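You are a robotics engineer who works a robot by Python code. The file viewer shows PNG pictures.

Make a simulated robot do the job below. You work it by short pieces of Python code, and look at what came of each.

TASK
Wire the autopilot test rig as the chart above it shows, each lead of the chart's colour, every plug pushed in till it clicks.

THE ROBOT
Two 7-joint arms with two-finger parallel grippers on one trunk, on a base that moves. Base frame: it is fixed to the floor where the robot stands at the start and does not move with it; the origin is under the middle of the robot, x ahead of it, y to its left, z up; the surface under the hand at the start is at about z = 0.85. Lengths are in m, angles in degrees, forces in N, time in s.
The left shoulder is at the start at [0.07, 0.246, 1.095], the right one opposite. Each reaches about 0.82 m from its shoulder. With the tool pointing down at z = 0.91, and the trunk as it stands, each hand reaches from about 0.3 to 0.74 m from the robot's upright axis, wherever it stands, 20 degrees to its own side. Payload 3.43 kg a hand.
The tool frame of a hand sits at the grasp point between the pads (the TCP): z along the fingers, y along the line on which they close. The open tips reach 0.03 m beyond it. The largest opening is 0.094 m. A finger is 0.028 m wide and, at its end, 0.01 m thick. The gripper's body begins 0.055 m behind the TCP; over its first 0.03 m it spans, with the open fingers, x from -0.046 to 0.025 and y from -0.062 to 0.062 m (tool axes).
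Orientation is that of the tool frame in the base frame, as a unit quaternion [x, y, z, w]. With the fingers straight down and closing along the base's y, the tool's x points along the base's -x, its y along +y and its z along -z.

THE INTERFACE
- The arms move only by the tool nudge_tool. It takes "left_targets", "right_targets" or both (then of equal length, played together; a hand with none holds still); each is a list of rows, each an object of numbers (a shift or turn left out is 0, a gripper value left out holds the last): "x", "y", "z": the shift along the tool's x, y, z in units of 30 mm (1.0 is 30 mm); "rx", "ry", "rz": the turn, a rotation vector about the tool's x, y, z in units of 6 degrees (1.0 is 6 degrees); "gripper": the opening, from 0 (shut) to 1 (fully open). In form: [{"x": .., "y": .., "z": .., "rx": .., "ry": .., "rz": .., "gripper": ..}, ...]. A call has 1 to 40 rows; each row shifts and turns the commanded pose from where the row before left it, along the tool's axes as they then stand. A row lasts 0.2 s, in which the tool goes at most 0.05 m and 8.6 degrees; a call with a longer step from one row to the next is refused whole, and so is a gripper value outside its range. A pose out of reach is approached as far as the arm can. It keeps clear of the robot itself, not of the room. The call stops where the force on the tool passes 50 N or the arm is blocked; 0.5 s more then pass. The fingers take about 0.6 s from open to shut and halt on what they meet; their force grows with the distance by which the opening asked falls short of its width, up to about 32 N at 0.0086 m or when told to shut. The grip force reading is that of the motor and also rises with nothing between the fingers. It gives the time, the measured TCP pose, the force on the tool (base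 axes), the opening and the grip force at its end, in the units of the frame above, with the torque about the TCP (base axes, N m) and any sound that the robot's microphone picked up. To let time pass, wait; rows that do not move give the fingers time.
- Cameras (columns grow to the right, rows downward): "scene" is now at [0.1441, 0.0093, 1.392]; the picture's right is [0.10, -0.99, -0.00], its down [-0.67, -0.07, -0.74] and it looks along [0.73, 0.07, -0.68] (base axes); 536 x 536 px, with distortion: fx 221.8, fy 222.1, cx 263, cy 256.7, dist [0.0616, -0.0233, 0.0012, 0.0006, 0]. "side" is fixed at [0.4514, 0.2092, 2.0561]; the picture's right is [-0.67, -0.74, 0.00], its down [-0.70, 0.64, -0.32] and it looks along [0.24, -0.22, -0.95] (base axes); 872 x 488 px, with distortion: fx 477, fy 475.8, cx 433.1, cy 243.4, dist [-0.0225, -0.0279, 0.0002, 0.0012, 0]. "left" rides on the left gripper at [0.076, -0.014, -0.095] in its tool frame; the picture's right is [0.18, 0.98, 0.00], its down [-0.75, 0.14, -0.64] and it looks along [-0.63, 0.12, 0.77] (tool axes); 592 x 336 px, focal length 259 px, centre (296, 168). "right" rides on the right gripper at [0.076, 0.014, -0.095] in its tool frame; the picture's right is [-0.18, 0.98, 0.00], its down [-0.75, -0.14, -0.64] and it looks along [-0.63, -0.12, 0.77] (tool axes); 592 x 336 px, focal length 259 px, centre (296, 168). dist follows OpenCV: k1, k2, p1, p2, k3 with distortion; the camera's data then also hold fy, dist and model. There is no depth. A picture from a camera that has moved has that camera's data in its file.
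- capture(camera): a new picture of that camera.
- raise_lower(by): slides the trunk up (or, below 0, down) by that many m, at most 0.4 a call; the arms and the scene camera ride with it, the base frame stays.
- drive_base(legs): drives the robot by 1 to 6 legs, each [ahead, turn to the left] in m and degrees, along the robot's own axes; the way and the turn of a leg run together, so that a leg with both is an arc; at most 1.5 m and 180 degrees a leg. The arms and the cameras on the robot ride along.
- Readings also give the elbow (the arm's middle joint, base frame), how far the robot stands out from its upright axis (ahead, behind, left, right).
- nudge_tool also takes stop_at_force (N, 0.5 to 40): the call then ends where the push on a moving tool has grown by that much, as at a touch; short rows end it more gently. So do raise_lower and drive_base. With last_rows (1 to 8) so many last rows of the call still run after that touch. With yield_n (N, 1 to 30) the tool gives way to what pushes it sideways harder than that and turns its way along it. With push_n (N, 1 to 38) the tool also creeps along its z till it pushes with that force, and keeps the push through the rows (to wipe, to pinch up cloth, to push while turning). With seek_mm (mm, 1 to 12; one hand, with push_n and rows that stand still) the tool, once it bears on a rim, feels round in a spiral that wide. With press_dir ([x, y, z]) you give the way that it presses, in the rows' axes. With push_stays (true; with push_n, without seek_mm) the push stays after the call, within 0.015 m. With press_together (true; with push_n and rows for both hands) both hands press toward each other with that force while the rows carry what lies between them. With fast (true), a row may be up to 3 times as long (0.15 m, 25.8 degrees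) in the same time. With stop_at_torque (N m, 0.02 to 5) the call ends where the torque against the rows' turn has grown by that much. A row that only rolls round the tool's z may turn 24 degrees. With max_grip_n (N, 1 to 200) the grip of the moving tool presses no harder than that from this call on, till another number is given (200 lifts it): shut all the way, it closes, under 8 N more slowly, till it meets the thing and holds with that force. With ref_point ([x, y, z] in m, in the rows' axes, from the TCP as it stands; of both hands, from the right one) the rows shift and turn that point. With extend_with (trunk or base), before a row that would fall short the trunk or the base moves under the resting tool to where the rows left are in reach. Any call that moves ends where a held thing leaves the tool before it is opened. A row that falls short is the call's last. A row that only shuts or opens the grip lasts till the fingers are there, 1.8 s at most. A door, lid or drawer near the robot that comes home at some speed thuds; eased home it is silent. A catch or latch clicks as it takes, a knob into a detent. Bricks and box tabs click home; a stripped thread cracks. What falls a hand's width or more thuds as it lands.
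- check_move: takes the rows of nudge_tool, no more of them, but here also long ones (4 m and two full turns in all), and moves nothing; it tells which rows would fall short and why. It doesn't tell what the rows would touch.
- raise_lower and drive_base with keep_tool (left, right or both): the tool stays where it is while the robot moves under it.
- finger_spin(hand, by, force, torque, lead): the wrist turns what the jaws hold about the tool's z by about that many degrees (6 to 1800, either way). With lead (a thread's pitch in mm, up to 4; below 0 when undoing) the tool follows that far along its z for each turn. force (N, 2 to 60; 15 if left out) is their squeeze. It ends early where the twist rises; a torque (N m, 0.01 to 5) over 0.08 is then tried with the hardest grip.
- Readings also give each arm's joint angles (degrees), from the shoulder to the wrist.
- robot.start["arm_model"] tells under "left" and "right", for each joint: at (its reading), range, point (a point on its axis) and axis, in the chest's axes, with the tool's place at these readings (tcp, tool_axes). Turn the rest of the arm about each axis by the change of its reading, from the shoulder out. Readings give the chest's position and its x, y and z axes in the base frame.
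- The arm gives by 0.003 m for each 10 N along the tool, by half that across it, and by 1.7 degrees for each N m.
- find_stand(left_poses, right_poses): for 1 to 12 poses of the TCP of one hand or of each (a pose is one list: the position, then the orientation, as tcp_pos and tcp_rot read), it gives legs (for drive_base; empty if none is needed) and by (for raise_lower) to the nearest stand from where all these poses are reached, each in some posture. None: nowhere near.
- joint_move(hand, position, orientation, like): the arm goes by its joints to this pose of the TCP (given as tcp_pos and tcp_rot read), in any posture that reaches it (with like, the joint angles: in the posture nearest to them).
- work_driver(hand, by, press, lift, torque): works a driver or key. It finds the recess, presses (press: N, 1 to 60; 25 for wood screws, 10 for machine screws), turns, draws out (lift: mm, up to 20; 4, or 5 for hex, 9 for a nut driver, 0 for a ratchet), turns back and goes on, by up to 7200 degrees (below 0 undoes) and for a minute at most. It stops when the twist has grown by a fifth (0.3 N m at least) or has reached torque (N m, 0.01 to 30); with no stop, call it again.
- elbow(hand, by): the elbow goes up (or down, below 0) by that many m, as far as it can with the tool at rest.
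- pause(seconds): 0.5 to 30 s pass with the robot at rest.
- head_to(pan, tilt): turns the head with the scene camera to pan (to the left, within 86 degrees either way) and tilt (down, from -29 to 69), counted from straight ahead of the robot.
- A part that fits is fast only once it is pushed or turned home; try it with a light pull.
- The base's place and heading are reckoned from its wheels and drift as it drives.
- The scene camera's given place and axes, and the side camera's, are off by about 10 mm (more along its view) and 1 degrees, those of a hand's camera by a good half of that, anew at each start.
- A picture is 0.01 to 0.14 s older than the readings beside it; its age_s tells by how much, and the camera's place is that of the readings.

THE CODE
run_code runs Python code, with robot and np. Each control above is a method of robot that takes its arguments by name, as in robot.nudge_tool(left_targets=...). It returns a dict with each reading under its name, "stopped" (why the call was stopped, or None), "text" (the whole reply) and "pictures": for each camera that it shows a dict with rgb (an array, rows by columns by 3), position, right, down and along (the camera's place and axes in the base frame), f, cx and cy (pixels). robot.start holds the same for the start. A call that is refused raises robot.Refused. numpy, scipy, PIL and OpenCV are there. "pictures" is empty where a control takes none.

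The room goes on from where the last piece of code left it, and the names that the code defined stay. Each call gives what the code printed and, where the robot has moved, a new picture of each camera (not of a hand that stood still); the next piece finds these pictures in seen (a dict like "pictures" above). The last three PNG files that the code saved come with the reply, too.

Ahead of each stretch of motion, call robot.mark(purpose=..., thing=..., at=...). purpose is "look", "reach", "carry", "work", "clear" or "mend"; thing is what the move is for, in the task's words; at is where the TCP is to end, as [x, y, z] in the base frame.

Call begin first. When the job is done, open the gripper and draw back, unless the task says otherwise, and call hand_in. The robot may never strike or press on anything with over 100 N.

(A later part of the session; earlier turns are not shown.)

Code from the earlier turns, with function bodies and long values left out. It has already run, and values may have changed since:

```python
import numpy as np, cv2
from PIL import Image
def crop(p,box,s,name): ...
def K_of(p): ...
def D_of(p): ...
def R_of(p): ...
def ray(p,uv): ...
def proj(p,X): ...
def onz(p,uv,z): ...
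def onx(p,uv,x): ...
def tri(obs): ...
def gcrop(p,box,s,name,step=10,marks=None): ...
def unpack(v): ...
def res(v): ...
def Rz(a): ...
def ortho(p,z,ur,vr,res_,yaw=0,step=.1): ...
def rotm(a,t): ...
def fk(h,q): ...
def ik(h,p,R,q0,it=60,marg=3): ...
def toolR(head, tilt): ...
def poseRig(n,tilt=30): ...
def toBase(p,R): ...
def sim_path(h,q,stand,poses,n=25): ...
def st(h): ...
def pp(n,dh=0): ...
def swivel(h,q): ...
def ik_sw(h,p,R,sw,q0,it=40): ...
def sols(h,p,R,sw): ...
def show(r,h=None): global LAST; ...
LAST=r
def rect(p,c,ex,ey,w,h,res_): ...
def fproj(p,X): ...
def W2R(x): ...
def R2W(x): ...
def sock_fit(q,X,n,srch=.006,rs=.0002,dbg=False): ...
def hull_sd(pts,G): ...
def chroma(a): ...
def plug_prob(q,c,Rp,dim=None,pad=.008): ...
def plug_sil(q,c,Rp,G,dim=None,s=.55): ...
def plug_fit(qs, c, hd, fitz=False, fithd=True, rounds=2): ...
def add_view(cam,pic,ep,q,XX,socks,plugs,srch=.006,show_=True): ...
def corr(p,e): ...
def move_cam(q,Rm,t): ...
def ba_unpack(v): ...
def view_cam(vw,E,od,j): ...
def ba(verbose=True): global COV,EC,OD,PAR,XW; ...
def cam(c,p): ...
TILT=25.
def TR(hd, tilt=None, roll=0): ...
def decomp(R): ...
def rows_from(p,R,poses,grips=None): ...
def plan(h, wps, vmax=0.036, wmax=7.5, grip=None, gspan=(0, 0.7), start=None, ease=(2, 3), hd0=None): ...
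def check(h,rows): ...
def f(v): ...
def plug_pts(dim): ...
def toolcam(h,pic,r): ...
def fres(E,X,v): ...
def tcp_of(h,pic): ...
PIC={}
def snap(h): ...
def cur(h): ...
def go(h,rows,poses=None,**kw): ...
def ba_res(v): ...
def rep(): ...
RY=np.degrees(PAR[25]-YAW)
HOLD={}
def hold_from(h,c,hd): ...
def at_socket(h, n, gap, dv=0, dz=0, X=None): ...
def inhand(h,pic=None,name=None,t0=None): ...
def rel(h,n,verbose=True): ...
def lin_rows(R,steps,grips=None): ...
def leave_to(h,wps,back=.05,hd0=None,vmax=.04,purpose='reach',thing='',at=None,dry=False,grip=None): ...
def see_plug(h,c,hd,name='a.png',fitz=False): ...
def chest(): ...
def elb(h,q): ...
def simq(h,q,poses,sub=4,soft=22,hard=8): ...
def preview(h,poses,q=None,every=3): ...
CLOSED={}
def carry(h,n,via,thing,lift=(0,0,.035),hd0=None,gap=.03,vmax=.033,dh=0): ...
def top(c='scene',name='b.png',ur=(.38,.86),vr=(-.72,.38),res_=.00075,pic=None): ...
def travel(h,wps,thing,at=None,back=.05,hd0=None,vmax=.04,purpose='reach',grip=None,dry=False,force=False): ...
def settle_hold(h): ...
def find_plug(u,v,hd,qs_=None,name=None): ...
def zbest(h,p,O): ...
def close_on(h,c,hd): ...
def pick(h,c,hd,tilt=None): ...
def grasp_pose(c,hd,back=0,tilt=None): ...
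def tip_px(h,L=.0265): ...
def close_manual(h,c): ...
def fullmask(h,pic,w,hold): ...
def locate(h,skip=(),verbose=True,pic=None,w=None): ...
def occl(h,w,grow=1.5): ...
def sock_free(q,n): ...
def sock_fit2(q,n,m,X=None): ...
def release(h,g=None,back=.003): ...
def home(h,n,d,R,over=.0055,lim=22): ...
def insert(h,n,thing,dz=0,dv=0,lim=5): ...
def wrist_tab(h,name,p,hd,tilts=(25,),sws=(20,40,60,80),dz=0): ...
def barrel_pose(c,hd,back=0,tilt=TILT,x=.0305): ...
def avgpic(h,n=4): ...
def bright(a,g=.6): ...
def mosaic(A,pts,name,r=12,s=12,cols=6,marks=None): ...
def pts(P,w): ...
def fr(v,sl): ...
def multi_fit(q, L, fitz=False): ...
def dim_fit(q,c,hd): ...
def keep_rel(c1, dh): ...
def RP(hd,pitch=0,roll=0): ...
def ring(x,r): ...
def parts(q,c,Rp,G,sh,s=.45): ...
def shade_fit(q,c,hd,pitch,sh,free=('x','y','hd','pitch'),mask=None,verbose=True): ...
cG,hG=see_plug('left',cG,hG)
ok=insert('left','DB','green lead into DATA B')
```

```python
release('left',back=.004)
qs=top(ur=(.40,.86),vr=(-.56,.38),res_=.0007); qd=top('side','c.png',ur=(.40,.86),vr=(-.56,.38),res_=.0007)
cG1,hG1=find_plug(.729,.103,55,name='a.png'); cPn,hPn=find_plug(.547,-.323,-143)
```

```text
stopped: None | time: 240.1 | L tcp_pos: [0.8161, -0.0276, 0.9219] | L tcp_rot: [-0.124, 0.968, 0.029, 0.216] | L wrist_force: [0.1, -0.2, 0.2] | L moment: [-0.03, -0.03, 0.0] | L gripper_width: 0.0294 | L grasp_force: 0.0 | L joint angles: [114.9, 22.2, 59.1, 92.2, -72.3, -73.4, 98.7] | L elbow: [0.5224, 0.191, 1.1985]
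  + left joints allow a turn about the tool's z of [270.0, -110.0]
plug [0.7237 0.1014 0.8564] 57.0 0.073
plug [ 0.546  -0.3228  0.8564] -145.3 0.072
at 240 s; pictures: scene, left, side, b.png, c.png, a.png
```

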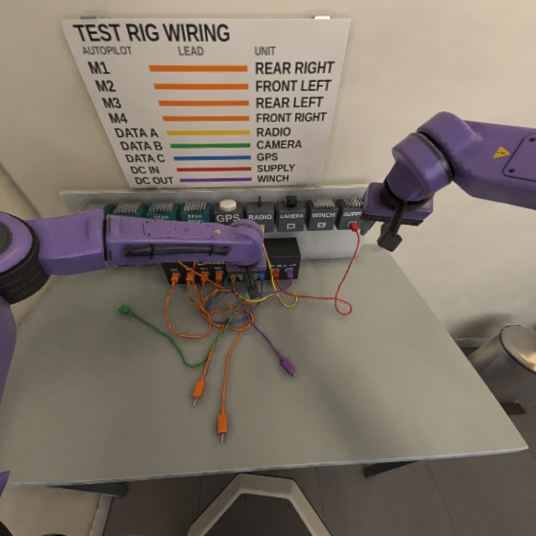

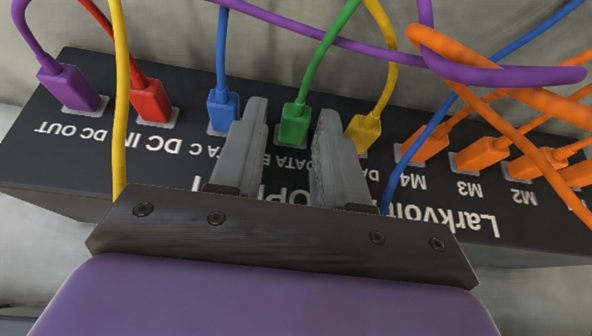

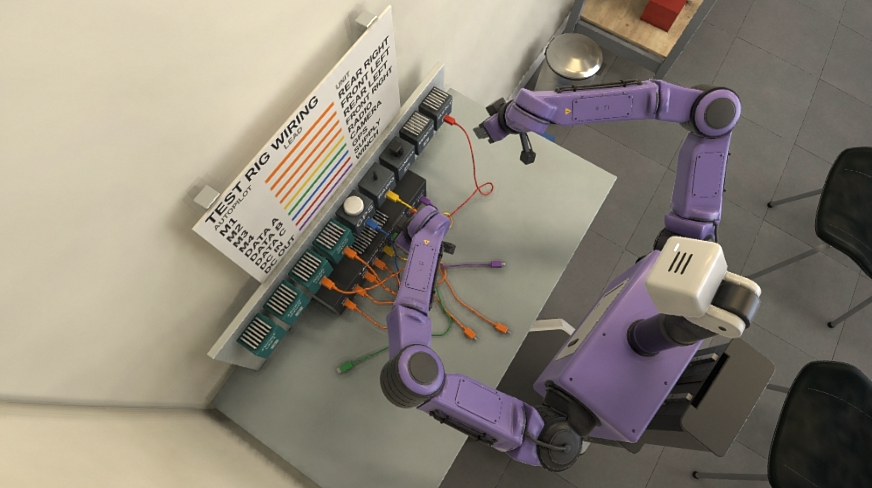

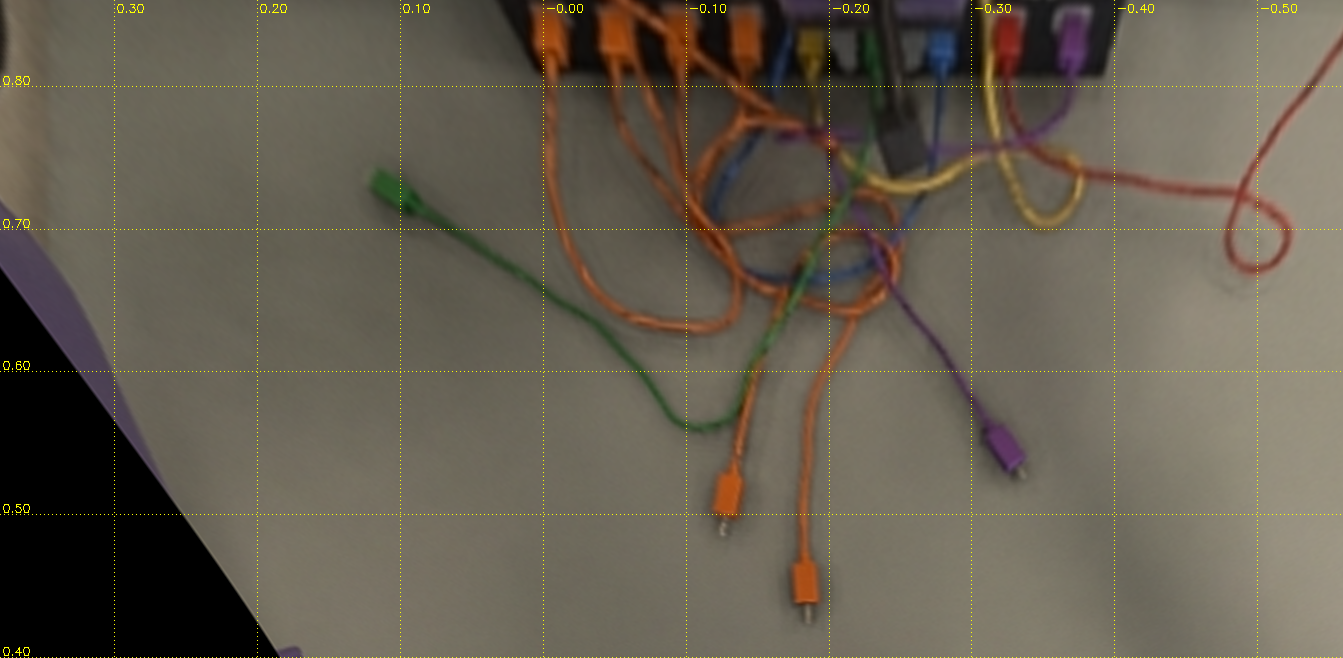

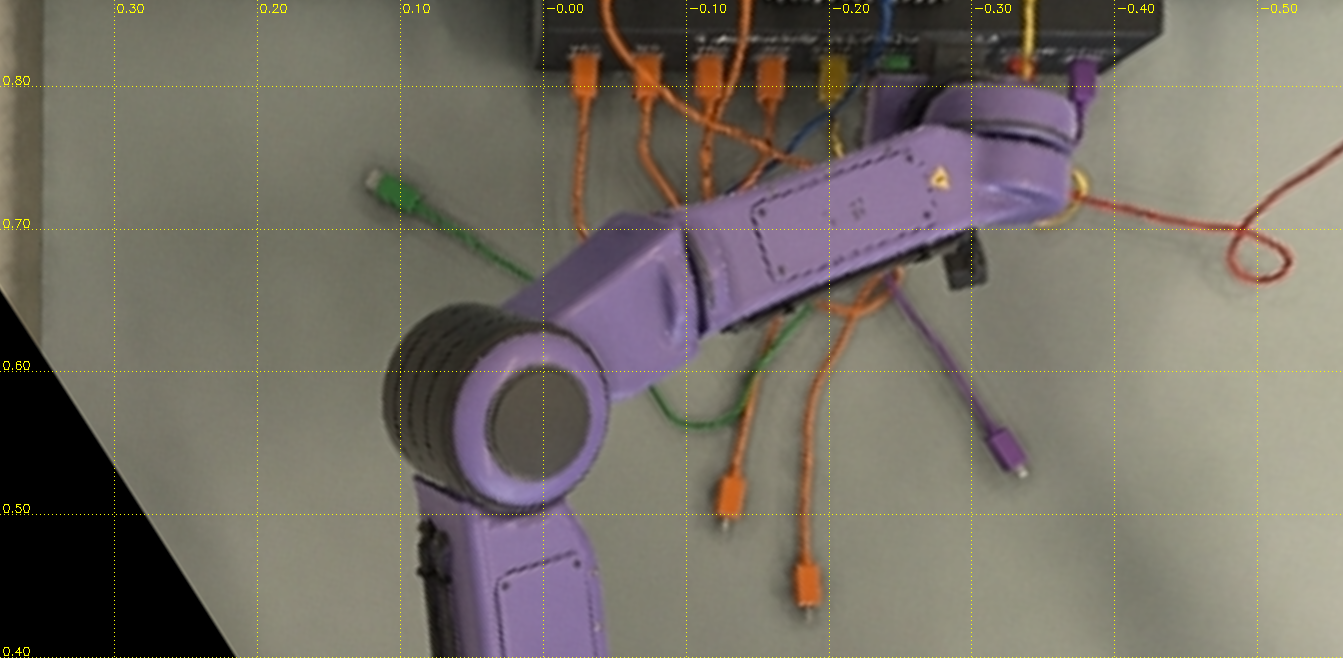

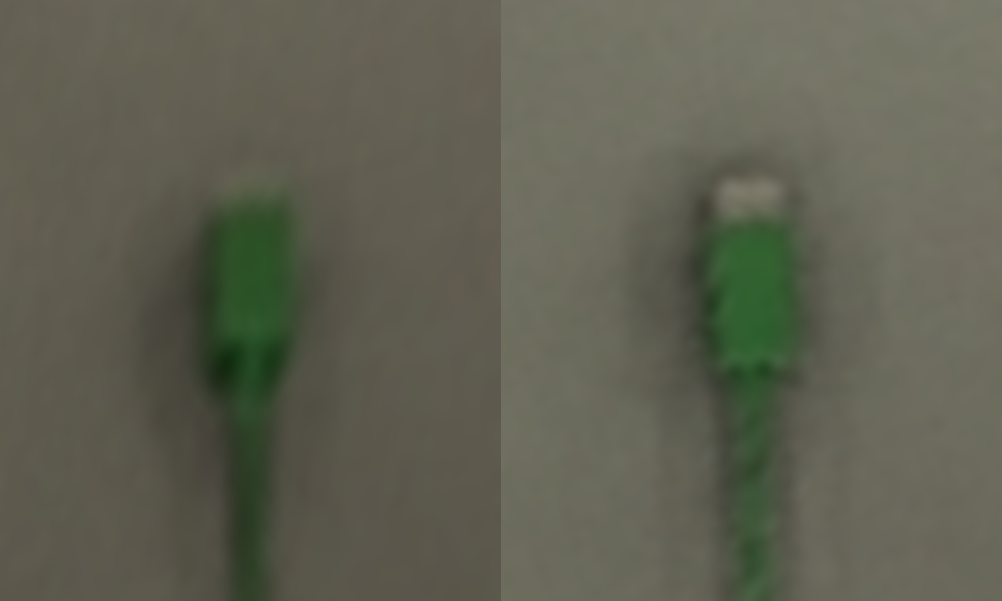

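```python
wps=[(np.array([.70,-.215,1.04]),2,TILT),(np.array([.675,-.05,1.04]),26,TILT),(grasp_pose(cG1,hG1,.06),hG1,TILT)]
r=travel('left',wps,"green lead's other plug",at=R2W(grasp_pose(cG1,hG1)),hd0=0,back=.06)
cG1,hG1=see_plug('left',cG1,hG1)
qs=top(ur=(.40,.86),vr=(-.56,.38),res_=.0007); qd=top('side','c.png',ur=(.40,.86),vr=(-.56,.38),res_=.0007)
cPn,hPn=find_plug(.547,-.323,-143)
```

```text
15 every row is in reach
   0 [117.  23.  60.  94. -71. -75.  99.] [0.55  0.051 1.206] 59
   5 [138.  37.  59. 115. -55. -89. 112.] [0.483 0.126 1.268] 58
   10 [ 151.   60.   40.  124.  -57. -102.  131.] [0.418 0.224 1.226] 68
   14 [143.  62.  32. 118. -68. -98. 143.] [0.43  0.23  1.201] 67
stopped: None | time: 243.7 | L tcp_pos: [0.6577, 0.2489, 0.9378] | L tcp_rot: [-0.572, 0.792, 0.126, 0.174] | L wrist_force: [0.5, -0.2, 0.0] | L moment: [0.0, -0.02, 0.01] | L gripper_width: 0.0294 | L grasp_force: 0.0 | L joint angles: [143.8, 62.9, 31.9, 118.7, -67.9, -98.3, 142.0] | L elbow: [0.3518, 0.3358, 1.1978]
  + left joints allow a turn about the tool's z of [320.0, -30.0]
   rig [0.6995 0.0697 0.9377] [56.78 24.71  0.04] reading-cam [0.2 0.5 0.1]
   off aim mm [-2.   2.6 -1.5] [-0.21 -0.29  0.04]
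located by [('FR', 0.98, [-0.8, -0.6])] shift mm [0.  0.7 0.5] rms px 0.01
plug [0.723  0.1018 0.8564] 58.6 err 0.083 moved mm [-0.7  0.4  0. ]
plug [ 0.5463 -0.3227  0.8564] -144.8 0.069
at 244 s; pictures: scene, left, side, a.png, b.png, c.png
```

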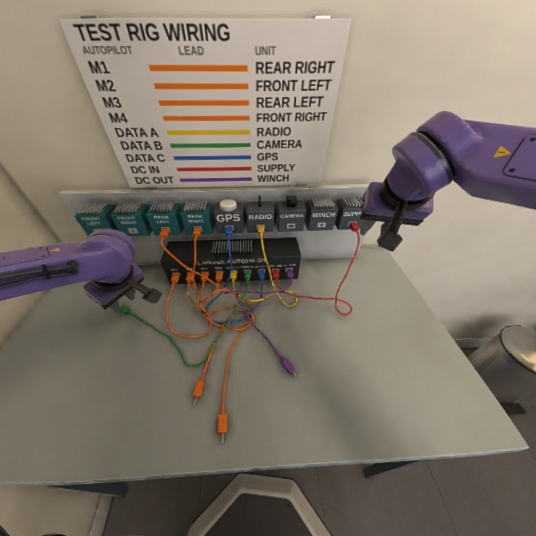

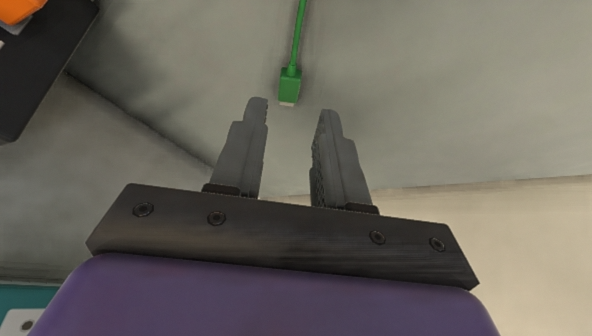

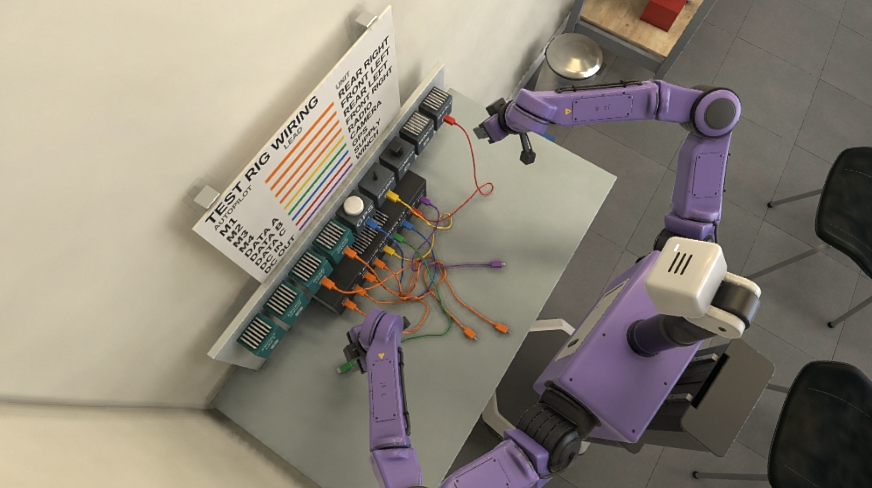

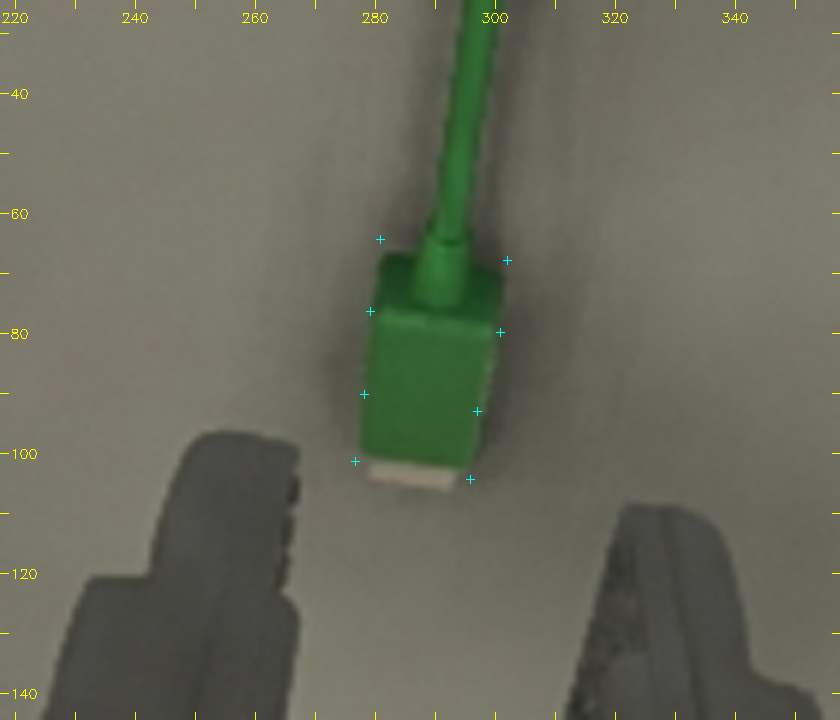

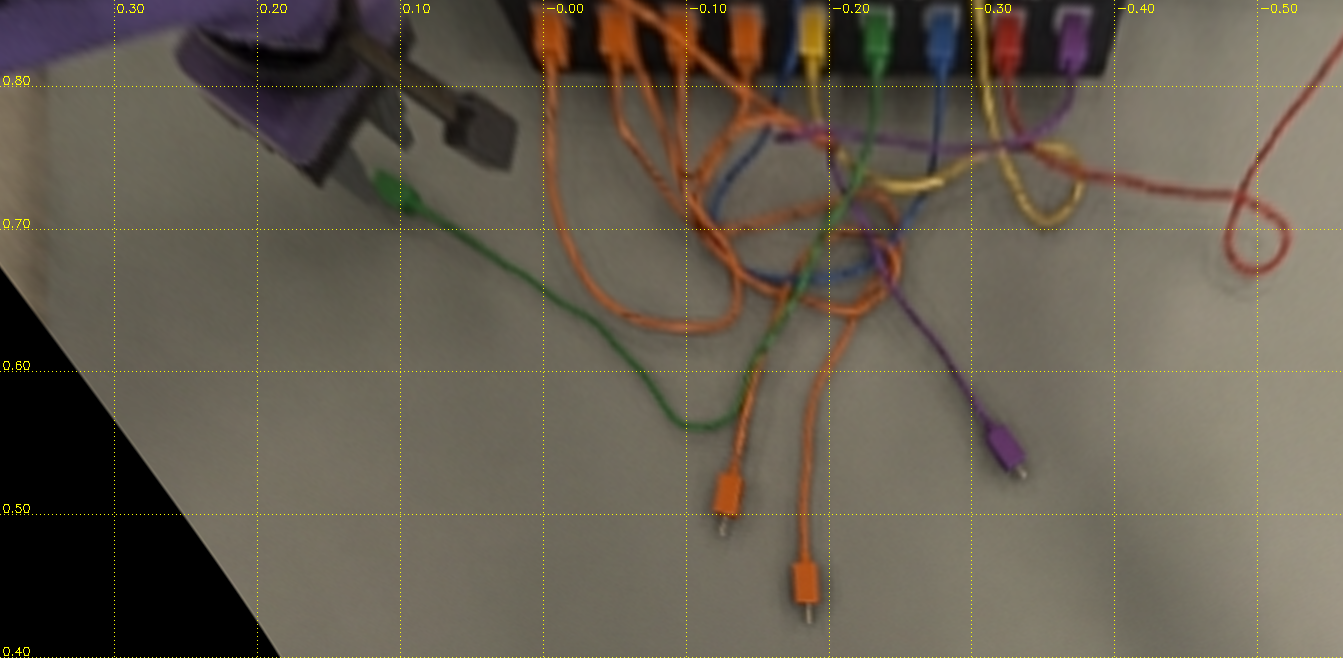

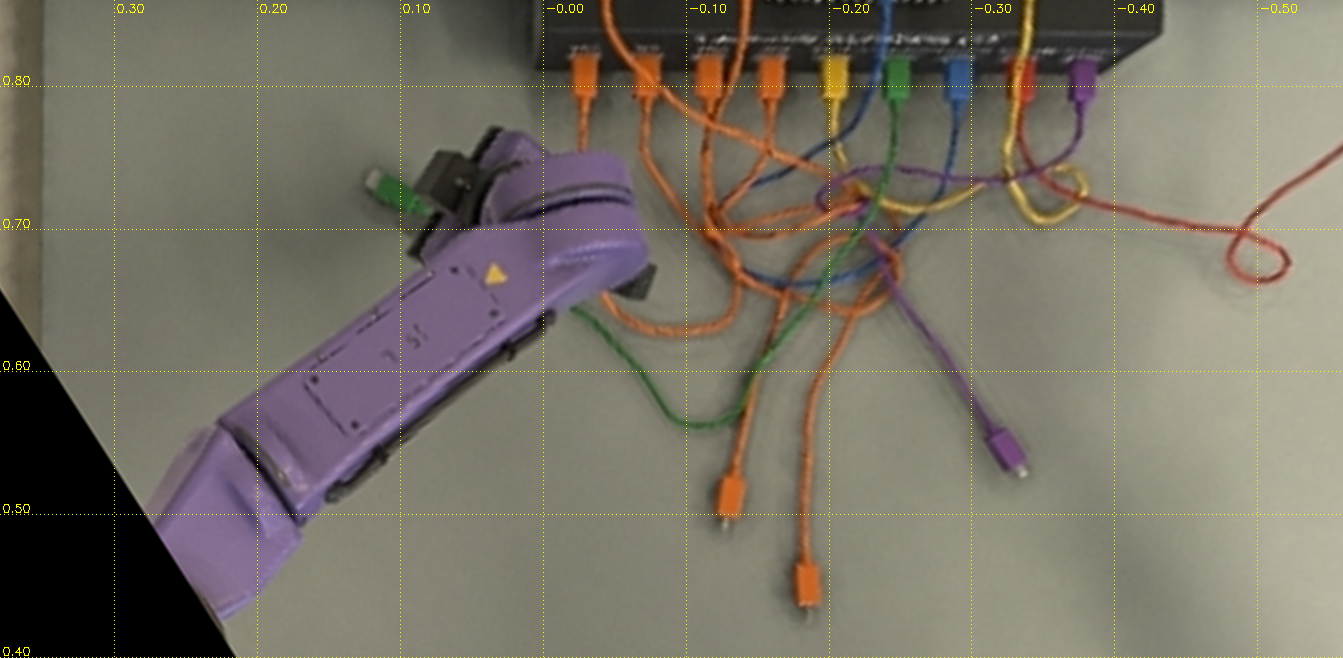

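```python
HS=HOLD['left']
for tl in (25,32):
    HOLD['left']=dict(t=np.array([-.0024,0,.0325]),tilt=tl)
    rows,poses=plan('left',[(np.array([.66,-.05,1.06]),25,tl),(np.array([.70,-.33,1.10]),0,tl),at_socket('left','CAM',.03),at_socket('left','CAM',-.012)],hd0=57)
    print(tl,check('left',rows)[:300]); preview('left',poses,every=8)
HOLD['left']=HS
```

```text
25 every row is in reach
   0 [ 146.   64.   32.  120.  -67. -100.  141.] [0.423 0.235 1.199] 68
   8 [146.  40.  59. 117. -46. -96. 117.] [0.456 0.142 1.284] 56
   16 [122.   0.  68.  66. -48. -91.  97.] [ 0.53  -0.062  1.24 ] 54
   19 [115.  -7.  69.  45. -49. -93.  85.] [ 0.537 -0.099  1.204] 58
32 every row is in reach
   0 [ 146.   63.   32.  121.  -67. -100.  141.] [0.423 0.234 1.2  ] 68
   8 [145.  37.  60. 119. -53. -94. 121.] [0.458 0.131 1.289] 54
   16 [120.   0.  68.  66. -59. -87.  98.] [ 0.535 -0.063  1.231] 55
   18 [117.  -3.  69.  56. -59. -87.  91.] [ 0.539 -0.079  1.214] 57
at 244 s; pictures: scene, side
```

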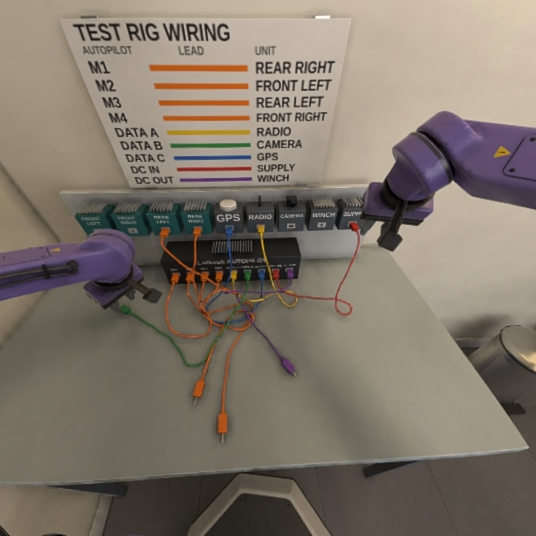

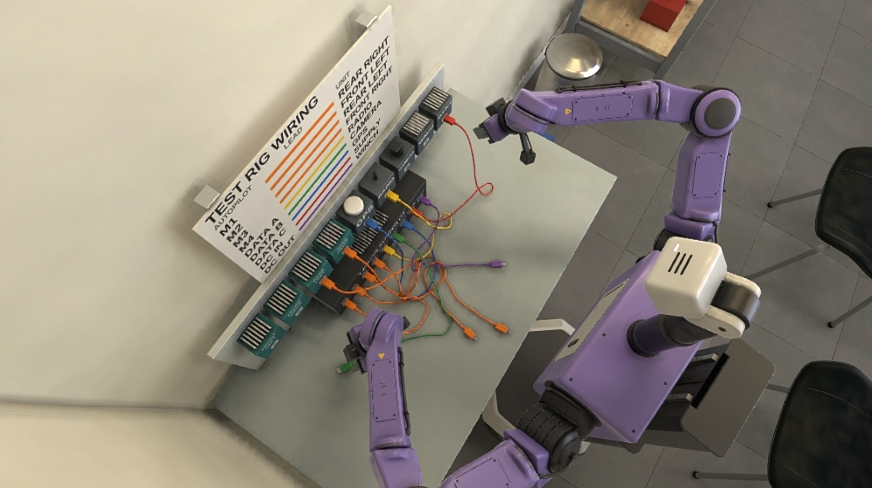

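```python
robot.mark(purpose='reach',thing="green lead's other plug",at=list(R2W(grasp_pose(cG1,hG1,0,28))))
ok=pick('left',cG1,hG1,28); print(ok); inhand('left',name='b.png')
snap('right'); TL=28
wps=[(np.array([.61,-.41,1.06]),-85,TL),(grasp_pose(cPn,hPn,.06,TL),hPn,TL)]
r=travel('right',wps,"purple lead's other plug",at=R2W(grasp_pose(cPn,hPn,0,TL)),hd0=-18,back=0)
cPn,hPn=see_plug('right',cPn,hPn)
```

```text
stopped: None | time: 245.2 | L tcp_pos: [0.6736, 0.2663, 0.8854] | L tcp_rot: [-0.581, 0.777, 0.143, 0.196] | L wrist_force: [0.3, 0.4, 0.4] | L moment: [0.03, 0.04, 0.02] | L gripper_width: 0.0294 | L grasp_force: 0.1 | L joint angles: [134.0, 60.5, 31.4, 115.1, -79.0, -90.8, 144.4] | L elbow: [0.3733, 0.3303, 1.1865]
  + left joints allow a turn about the tool's z of [320.0, -30.0]
   rig [0.7176 0.0856 0.8863] [58.62 27.91 -0.37] reading-cam [ 2.  -2.7 -0.9]
   off aim mm [ 3.4 -1.8  1.6] [ 0.01 -0.09 -0.37]
no sockets seen
fingertips in plug frame mm [-3.7 -4.   3. ] turn -0.5 err 0.15 force [0.3, 0.4, 0.4]
shift [-3.3961  2.2107 -2.1721]
stopped: None | time: 245.8 | L tcp_pos: [0.668, 0.2681, 0.8842] | L tcp_rot: [-0.58, 0.777, 0.145, 0.198] | L wrist_force: [0.3, -0.6, 0.6] | L moment: [0.03, -0.03, 0.02] | L gripper_width: 0.0146 | L grasp_force: 31.6 | L joint angles: [134.3, 60.9, 30.8, 115.7, -79.5, -91.2, 144.9] | L elbow: [0.374, 0.3343, 1.1853]
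  + left joints allow a turn about the tool's z of [320.0, -30.0]
   rig [0.7146 0.086  0.8833] [58.64 28.32 -0.2 ] reading-cam [-0.   0.   0.9]
no sockets seen
inhand (array([-0.0025,  0.    ,  0.0323]), array([-0.95,  0.  ,  0.  ]), array([-0.38, -0.39]))
HOLD {'t': array([-0.0025,  0.    ,  0.0323]), 'tilt': np.float64(28.117775996177805)} plug frame [ 17.4429   0.     -27.3392]
True
20 every row is in reach
   0 [ 148.   36.   48.  101.   83.   81. -139.] [ 0.339 -0.66   1.296] 53
   5 [ 151.   24.   49.  106.   84.   97. -104.] [ 0.348 -0.606  1.327] 40
   10 [145.  11.  51. 100.  91. 110. -72.] [ 0.388 -0.546  1.324] 34
   15 [132.   2.  53.  90. 101. 113. -37.] [ 0.442 -0.505  1.278] 38
   19 [123.  -2.  54.  84. 106. 109. -16.] [ 0.469 -0.49   1.239] 42
stopped: None | time: 250.4 | R tcp_pos: [0.6411, -0.1368, 0.9393] | R tcp_rot: [0.878, 0.411, -0.221, 0.101] | R wrist_force: [-1.1, 0.5, -0.1] | R moment: [0.0, 0.02, 0.0] | R gripper_width: 0.0298 | R grasp_force: 0.0 | R joint angles: [122.8, -1.8, 54.1, 83.8, 106.1, 109.5, -16.6] | R elbow: [0.5824, -0.3526, 1.2355]
  + right joints allow a turn about the tool's z of [170.0, -150.0]
   rig [ 0.5842 -0.2985  0.9378] [-144.75   28.08   -0.17] reading-cam [-0.4  0.4  1.5]
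   off aim mm [ 1.1 -1.8  0.1] [ 0.02  0.08 -0.17]
no sockets seen
plug [ 0.5469 -0.3228  0.8564] -146.2 err 0.113 moved mm [ 0.6 -0.1  0. ]
at 250 s; pictures: scene, right, left, side, b.png, a.png
```

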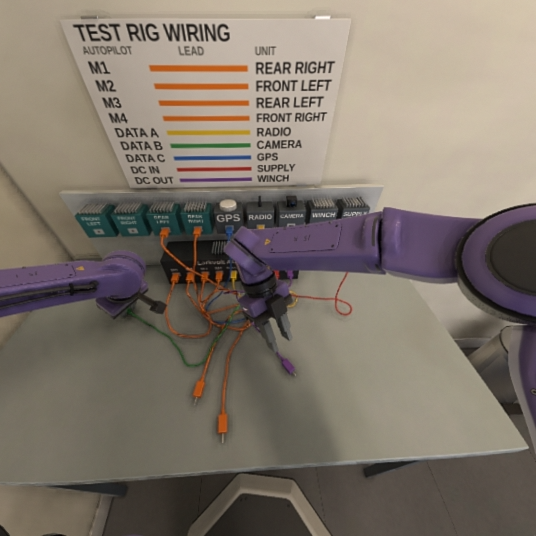

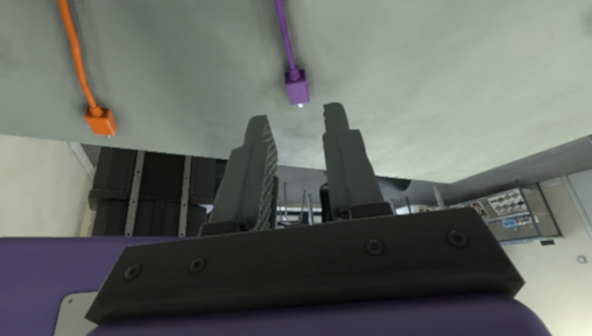

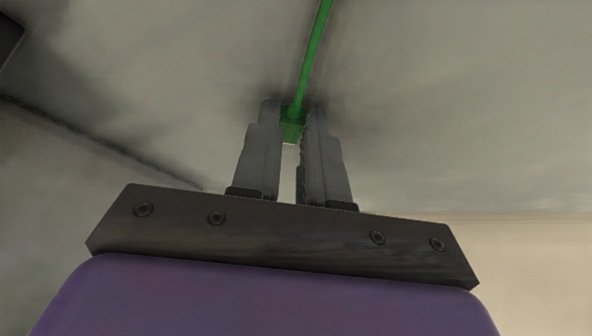

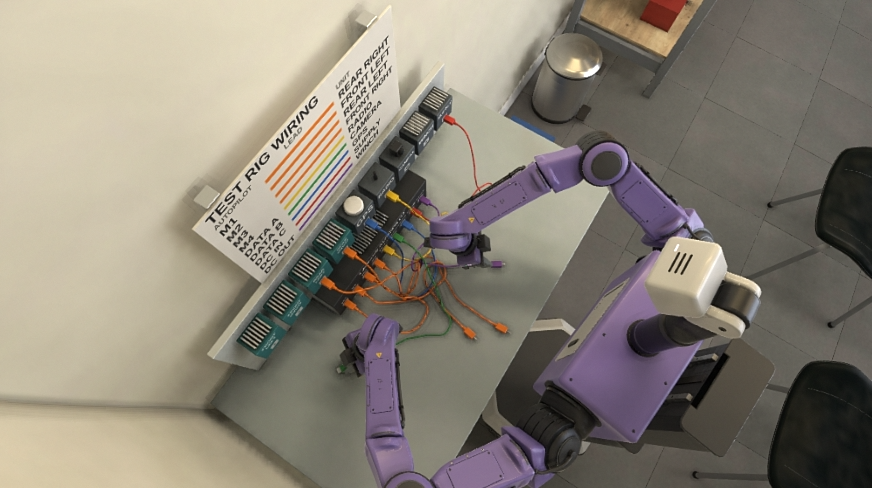

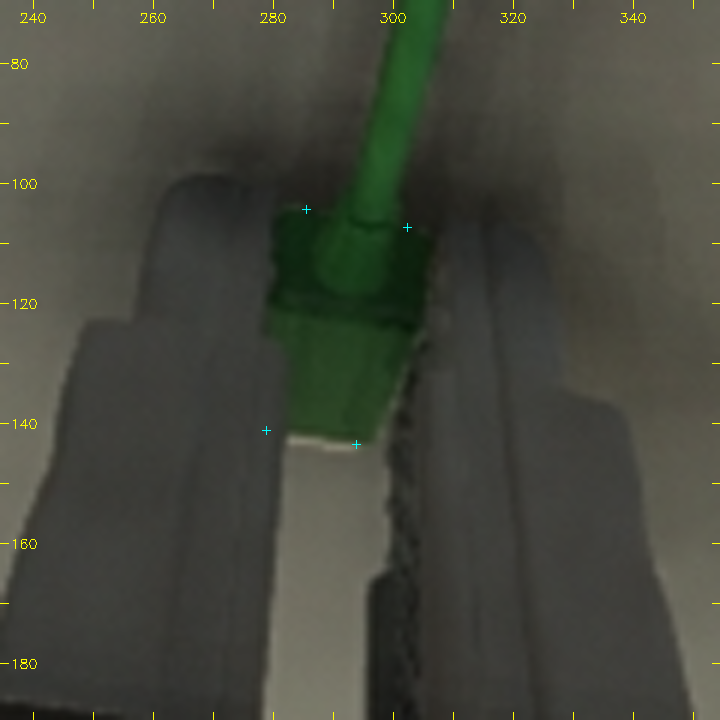

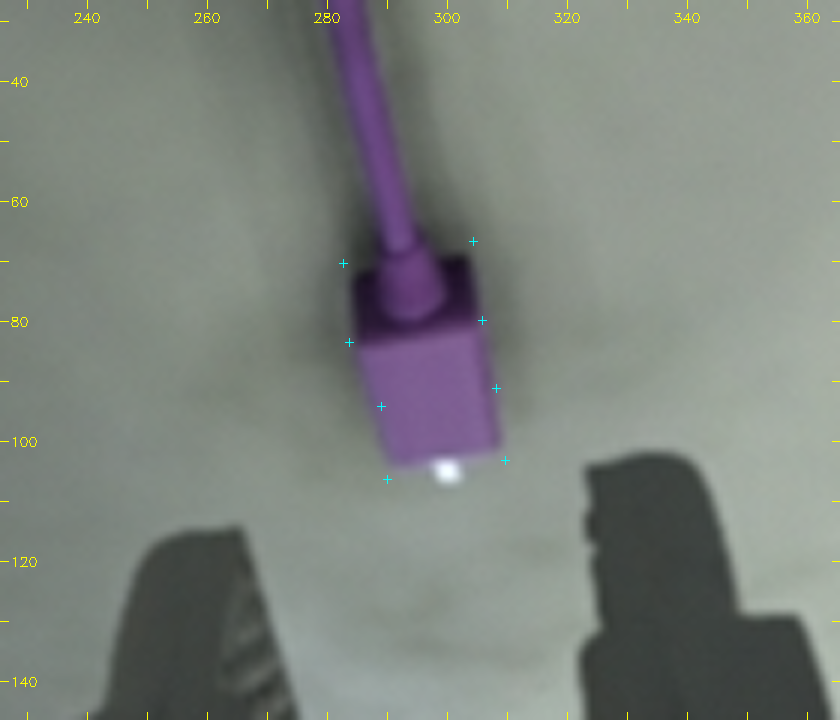

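```python
ok=pick('right',cPn,hPn,TL); print(ok); inhand('right',name='a.png')
```

```text
stopped: None | time: 252.2 | R tcp_pos: [0.6226, -0.156, 0.8841] | R tcp_rot: [0.883, 0.404, -0.218, 0.102] | R wrist_force: [0.4, 0.7, -0.4] | R moment: [0.01, 0.0, -0.06] | R gripper_width: 0.0298 | R grasp_force: 0.1 | R joint angles: [119.1, 0.8, 52.4, 91.7, 106.4, 99.1, -6.8] | R elbow: [0.5926, -0.3669, 1.2194]
  + right joints allow a turn about the tool's z of [190.0, -160.0]
   rig [ 0.5602 -0.3126  0.8842] [-145.96   27.8     0.05] reading-cam [ 0.8  0.8 -0.1]
   off aim mm [-0.7  0.7 -0.5] [ 0.21 -0.2   0.05]
no sockets seen
fingertips in plug frame mm [-1.7 -2.2  1.2] turn 0.5 err 0.22 force [0.4, 0.7, -0.4]
NOT CLOSING
False
at 252 s; pictures: scene, right, side, a.png
```

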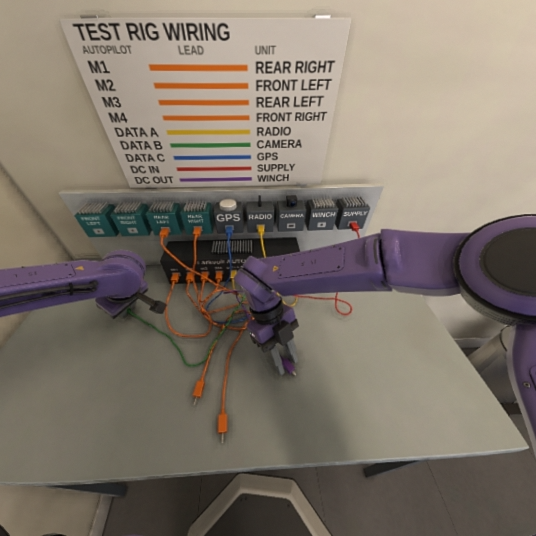

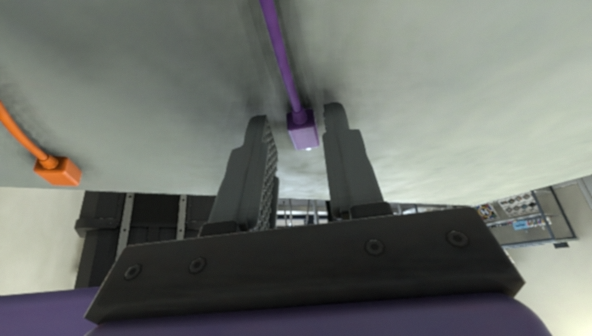

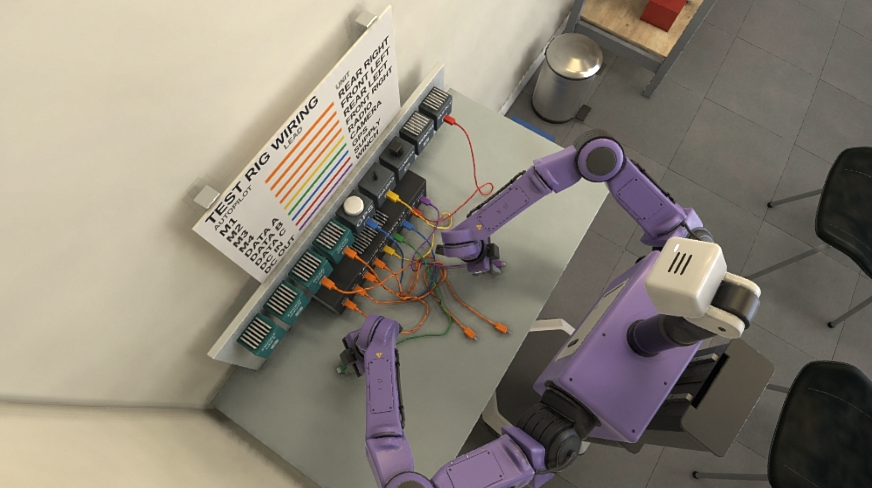

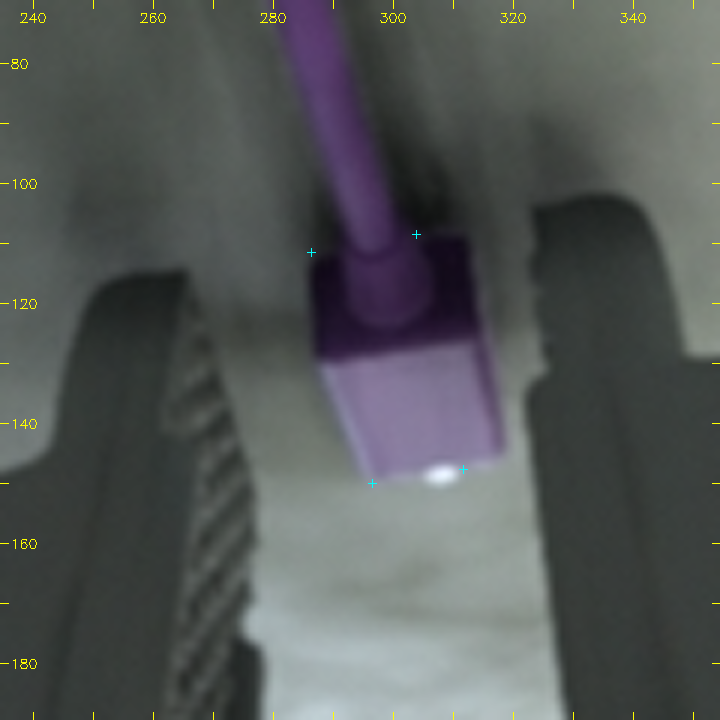

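```python
h='right'; p,R=cur(h); dp=R[:,1]*.002
r=go(h,rows_from(p,R,[(p+dp,R)])+[dict(gripper=0)]); CLOSED[h]=PIC[h]; p2,R2=cur(h)
pm=(p+dp+p2+np.array(LAST['right_tcp_pos']))/3; tl=(decomp(R)[1]+decomp(R2)[1])/2
t=(cPn-pm)@TR(decomp(R2)[0],tl); t[1]=0; HOLD[h]=dict(t=t,tilt=tl); print(HOLD[h])
o=inhand(h,name='a.png'); print(o); HOLD[h]['t']=o[0]; print('plug frame',HOLD[h]['t']@toolR(0,tl).T*1000)
```

```text
stopped: None | time: 252.8 | R tcp_pos: [0.6249, -0.157, 0.884] | R tcp_rot: [0.884, 0.399, -0.219, 0.1] | R wrist_force: [0.4, 0.1, 0.1] | R moment: [-0.02, 0.01, -0.03] | R gripper_width: 0.0146 | R grasp_force: 31.7 | R joint angles: [119.1, 1.1, 52.3, 91.6, 106.4, 99.1, -6.7] | R elbow: [0.5937, -0.3664, 1.2172]
  + right joints allow a turn about the tool's z of [190.0, -160.0]
   rig [ 0.5613 -0.3133  0.885 ] [-146.45   27.94    0.12] reading-cam [ 1.6 -0.  -1. ]
{'t': array([-0.0024,  0.    ,  0.033 ]), 'tilt': np.float64(27.86911069726211)}
(array([-0.0034,  0.    ,  0.0335]), array([1.17, 0.  , 0.  ]), array([0.23, 0.26]))
plug frame [ 18.6984   0.     -28.0115]
at 253 s; pictures: scene, right, side, a.png
```

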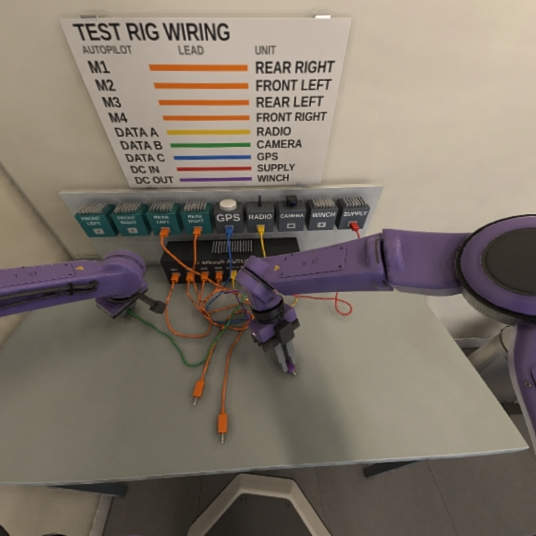

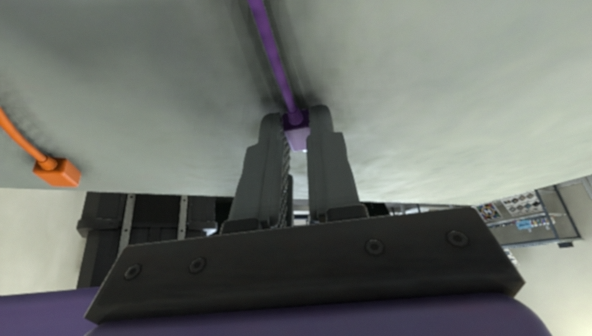

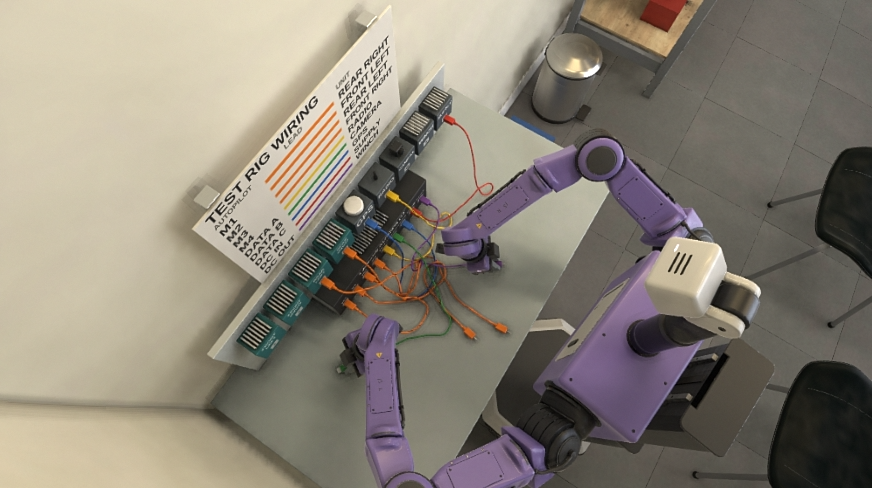

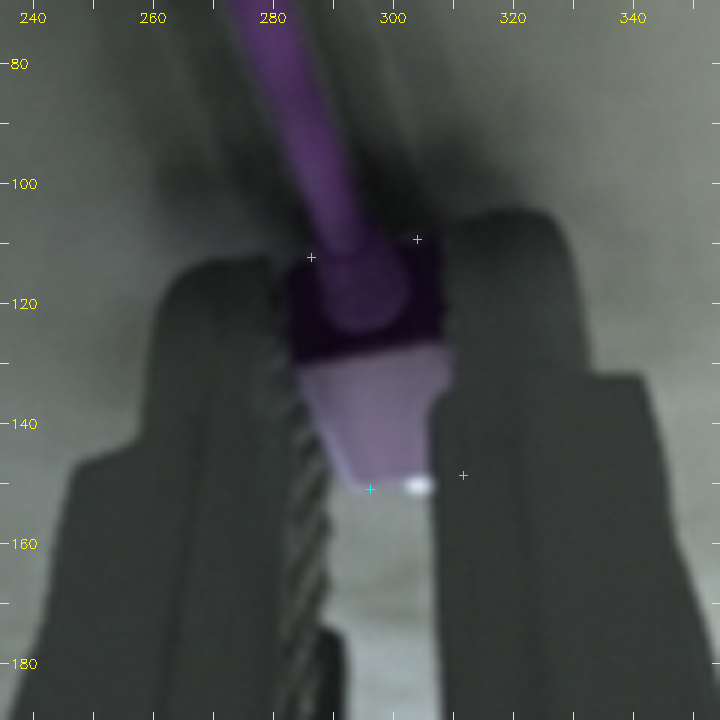

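```python
HOLD[h]['t']=np.array([.0180,0,-.0277])@toolR(0,tl)
p,R=cur(h); a=decomp(R)
wps=[(W2R(p)+[.002,-.005,.035],a[0]+5,tl),(np.array([.615,-.35,.985]),-100,tl),(np.array([.70,-.40,1.045]),-35,tl),at_socket(h,'WIN',.028)]
rows,poses=plan(h,wps,vmax=.03,hd0=-146); print(len(rows),check(h,rows)); preview(h,poses,every=5)
k=[i for i,(p_,R_) in enumerate(poses) if W2R(p_)[1]<-.41][0]; print(k)
robot.mark(purpose='carry',thing='purple lead to WINCH',at=list(R2W(at_socket(h,'WIN',0)[0])))
r=go(h,rows[:k],poses[:k])
if not r['stopped'] and np.linalg.norm(r['right_wrist_force'])<3:
    r=go(h,rows[k:],poses,stop_at_force=5); print('inhand',inhand(h)); rel(h,'WIN')
a=gcrop(CLOSED[h],(220,60,380,200),5,None); b=gcrop(PIC[h],(220,60,380,200),5,None,marks=fproj(cam(h,PIC[h]),XW['WIN']))
Image.fromarray(np.hstack([a,b])).save('a.png'); qs=top(ur=(.42,.9),vr=(-.56,.2),res_=.0006); qd=top('side','c.png',ur=(.42,.9),vr=(-.56,.2),res_=.0006)
```

```text
23 every row is in reach
   0 [121.   2.  53.  92. 106. 101.  -9.] [ 0.473 -0.509  1.227] 44
   5 [132.   1.  52.  92.  98. 109. -45.] [ 0.443 -0.5    1.275] 36
   10 [139.   5.  52.  95.  89. 101. -76.] [ 0.419 -0.517  1.3  ] 35
   15 [ 141.   15.   53.   99.   84.   87. -104.] [ 0.401 -0.569  1.303] 40
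   20 [ 133.   26.   54.   90.   86.   72. -146.] [ 0.407 -0.621  1.268] 53
   22 [ 131.   27.   55.   86.   89.   71. -156.] [ 0.412 -0.626  1.258] 55
18
stopped: None | time: 257.0 | R tcp_pos: [0.7954, -0.2083, 1.049] | R tcp_rot: [0.098, 0.965, -0.025, 0.24] | R wrist_force: [-0.4, -0.3, -0.6] | R moment: [-0.01, -0.02, 0.02] | R gripper_width: 0.0147 | R grasp_force: 31.9 | R joint angles: [138.4, 20.5, 53.4, 98.3, 82.0, 80.7, -118.9] | R elbow: [0.5395, -0.4738, 1.2955]
  + right joints allow a turn about the tool's z of [350.0, -50.0]
   rig [ 0.7151 -0.4064  1.05  ] [-26.58  27.83  -0.07] reading-cam [-0.7 -0.6 -1. ]
   off aim mm [-0.4  2.3  1. ] [ 0.43 -0.04 -0.07]
stopped: None | time: 260.6 | R tcp_pos: [0.8718, -0.2256, 1.059] | R tcp_rot: [-0.124, 0.962, 0.034, 0.242] | R wrist_force: [-1.9, 2.0, -1.0] | R moment: [0.09, 0.03, -0.05] | R gripper_width: 0.0147 | R grasp_force: 32.0 | R joint angles: [129.9, 27.0, 56.4, 85.7, 87.5, 70.9, -155.8] | R elbow: [0.5649, -0.4979, 1.2547]
  + right joints allow a turn about the tool's z of [330.0, -10.0]
   rig [ 0.7833 -0.4444  1.0611] [-0.15 28.18  0.26] reading-cam [ 0.4  0.8 -2.1]
   off aim mm [0.9 1.3 2.6] [0.24 0.31 0.26]
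inhand (array([-0.0028,  0.    ,  0.0328]), array([-0.21,  0.  ,  0.  ]), array([-0.25, -0.25]))
located by [('CAM', 0.99, [0.2, 0.7])] shift mm [ 0.5  0.1 -1. ] rms px 0.03
shoulder rel socket mm [-26.52   1.53   1.76] angles [0.2  0.32 0.25]
at 261 s; pictures: scene, right, side, a.png, b.png, c.png
```

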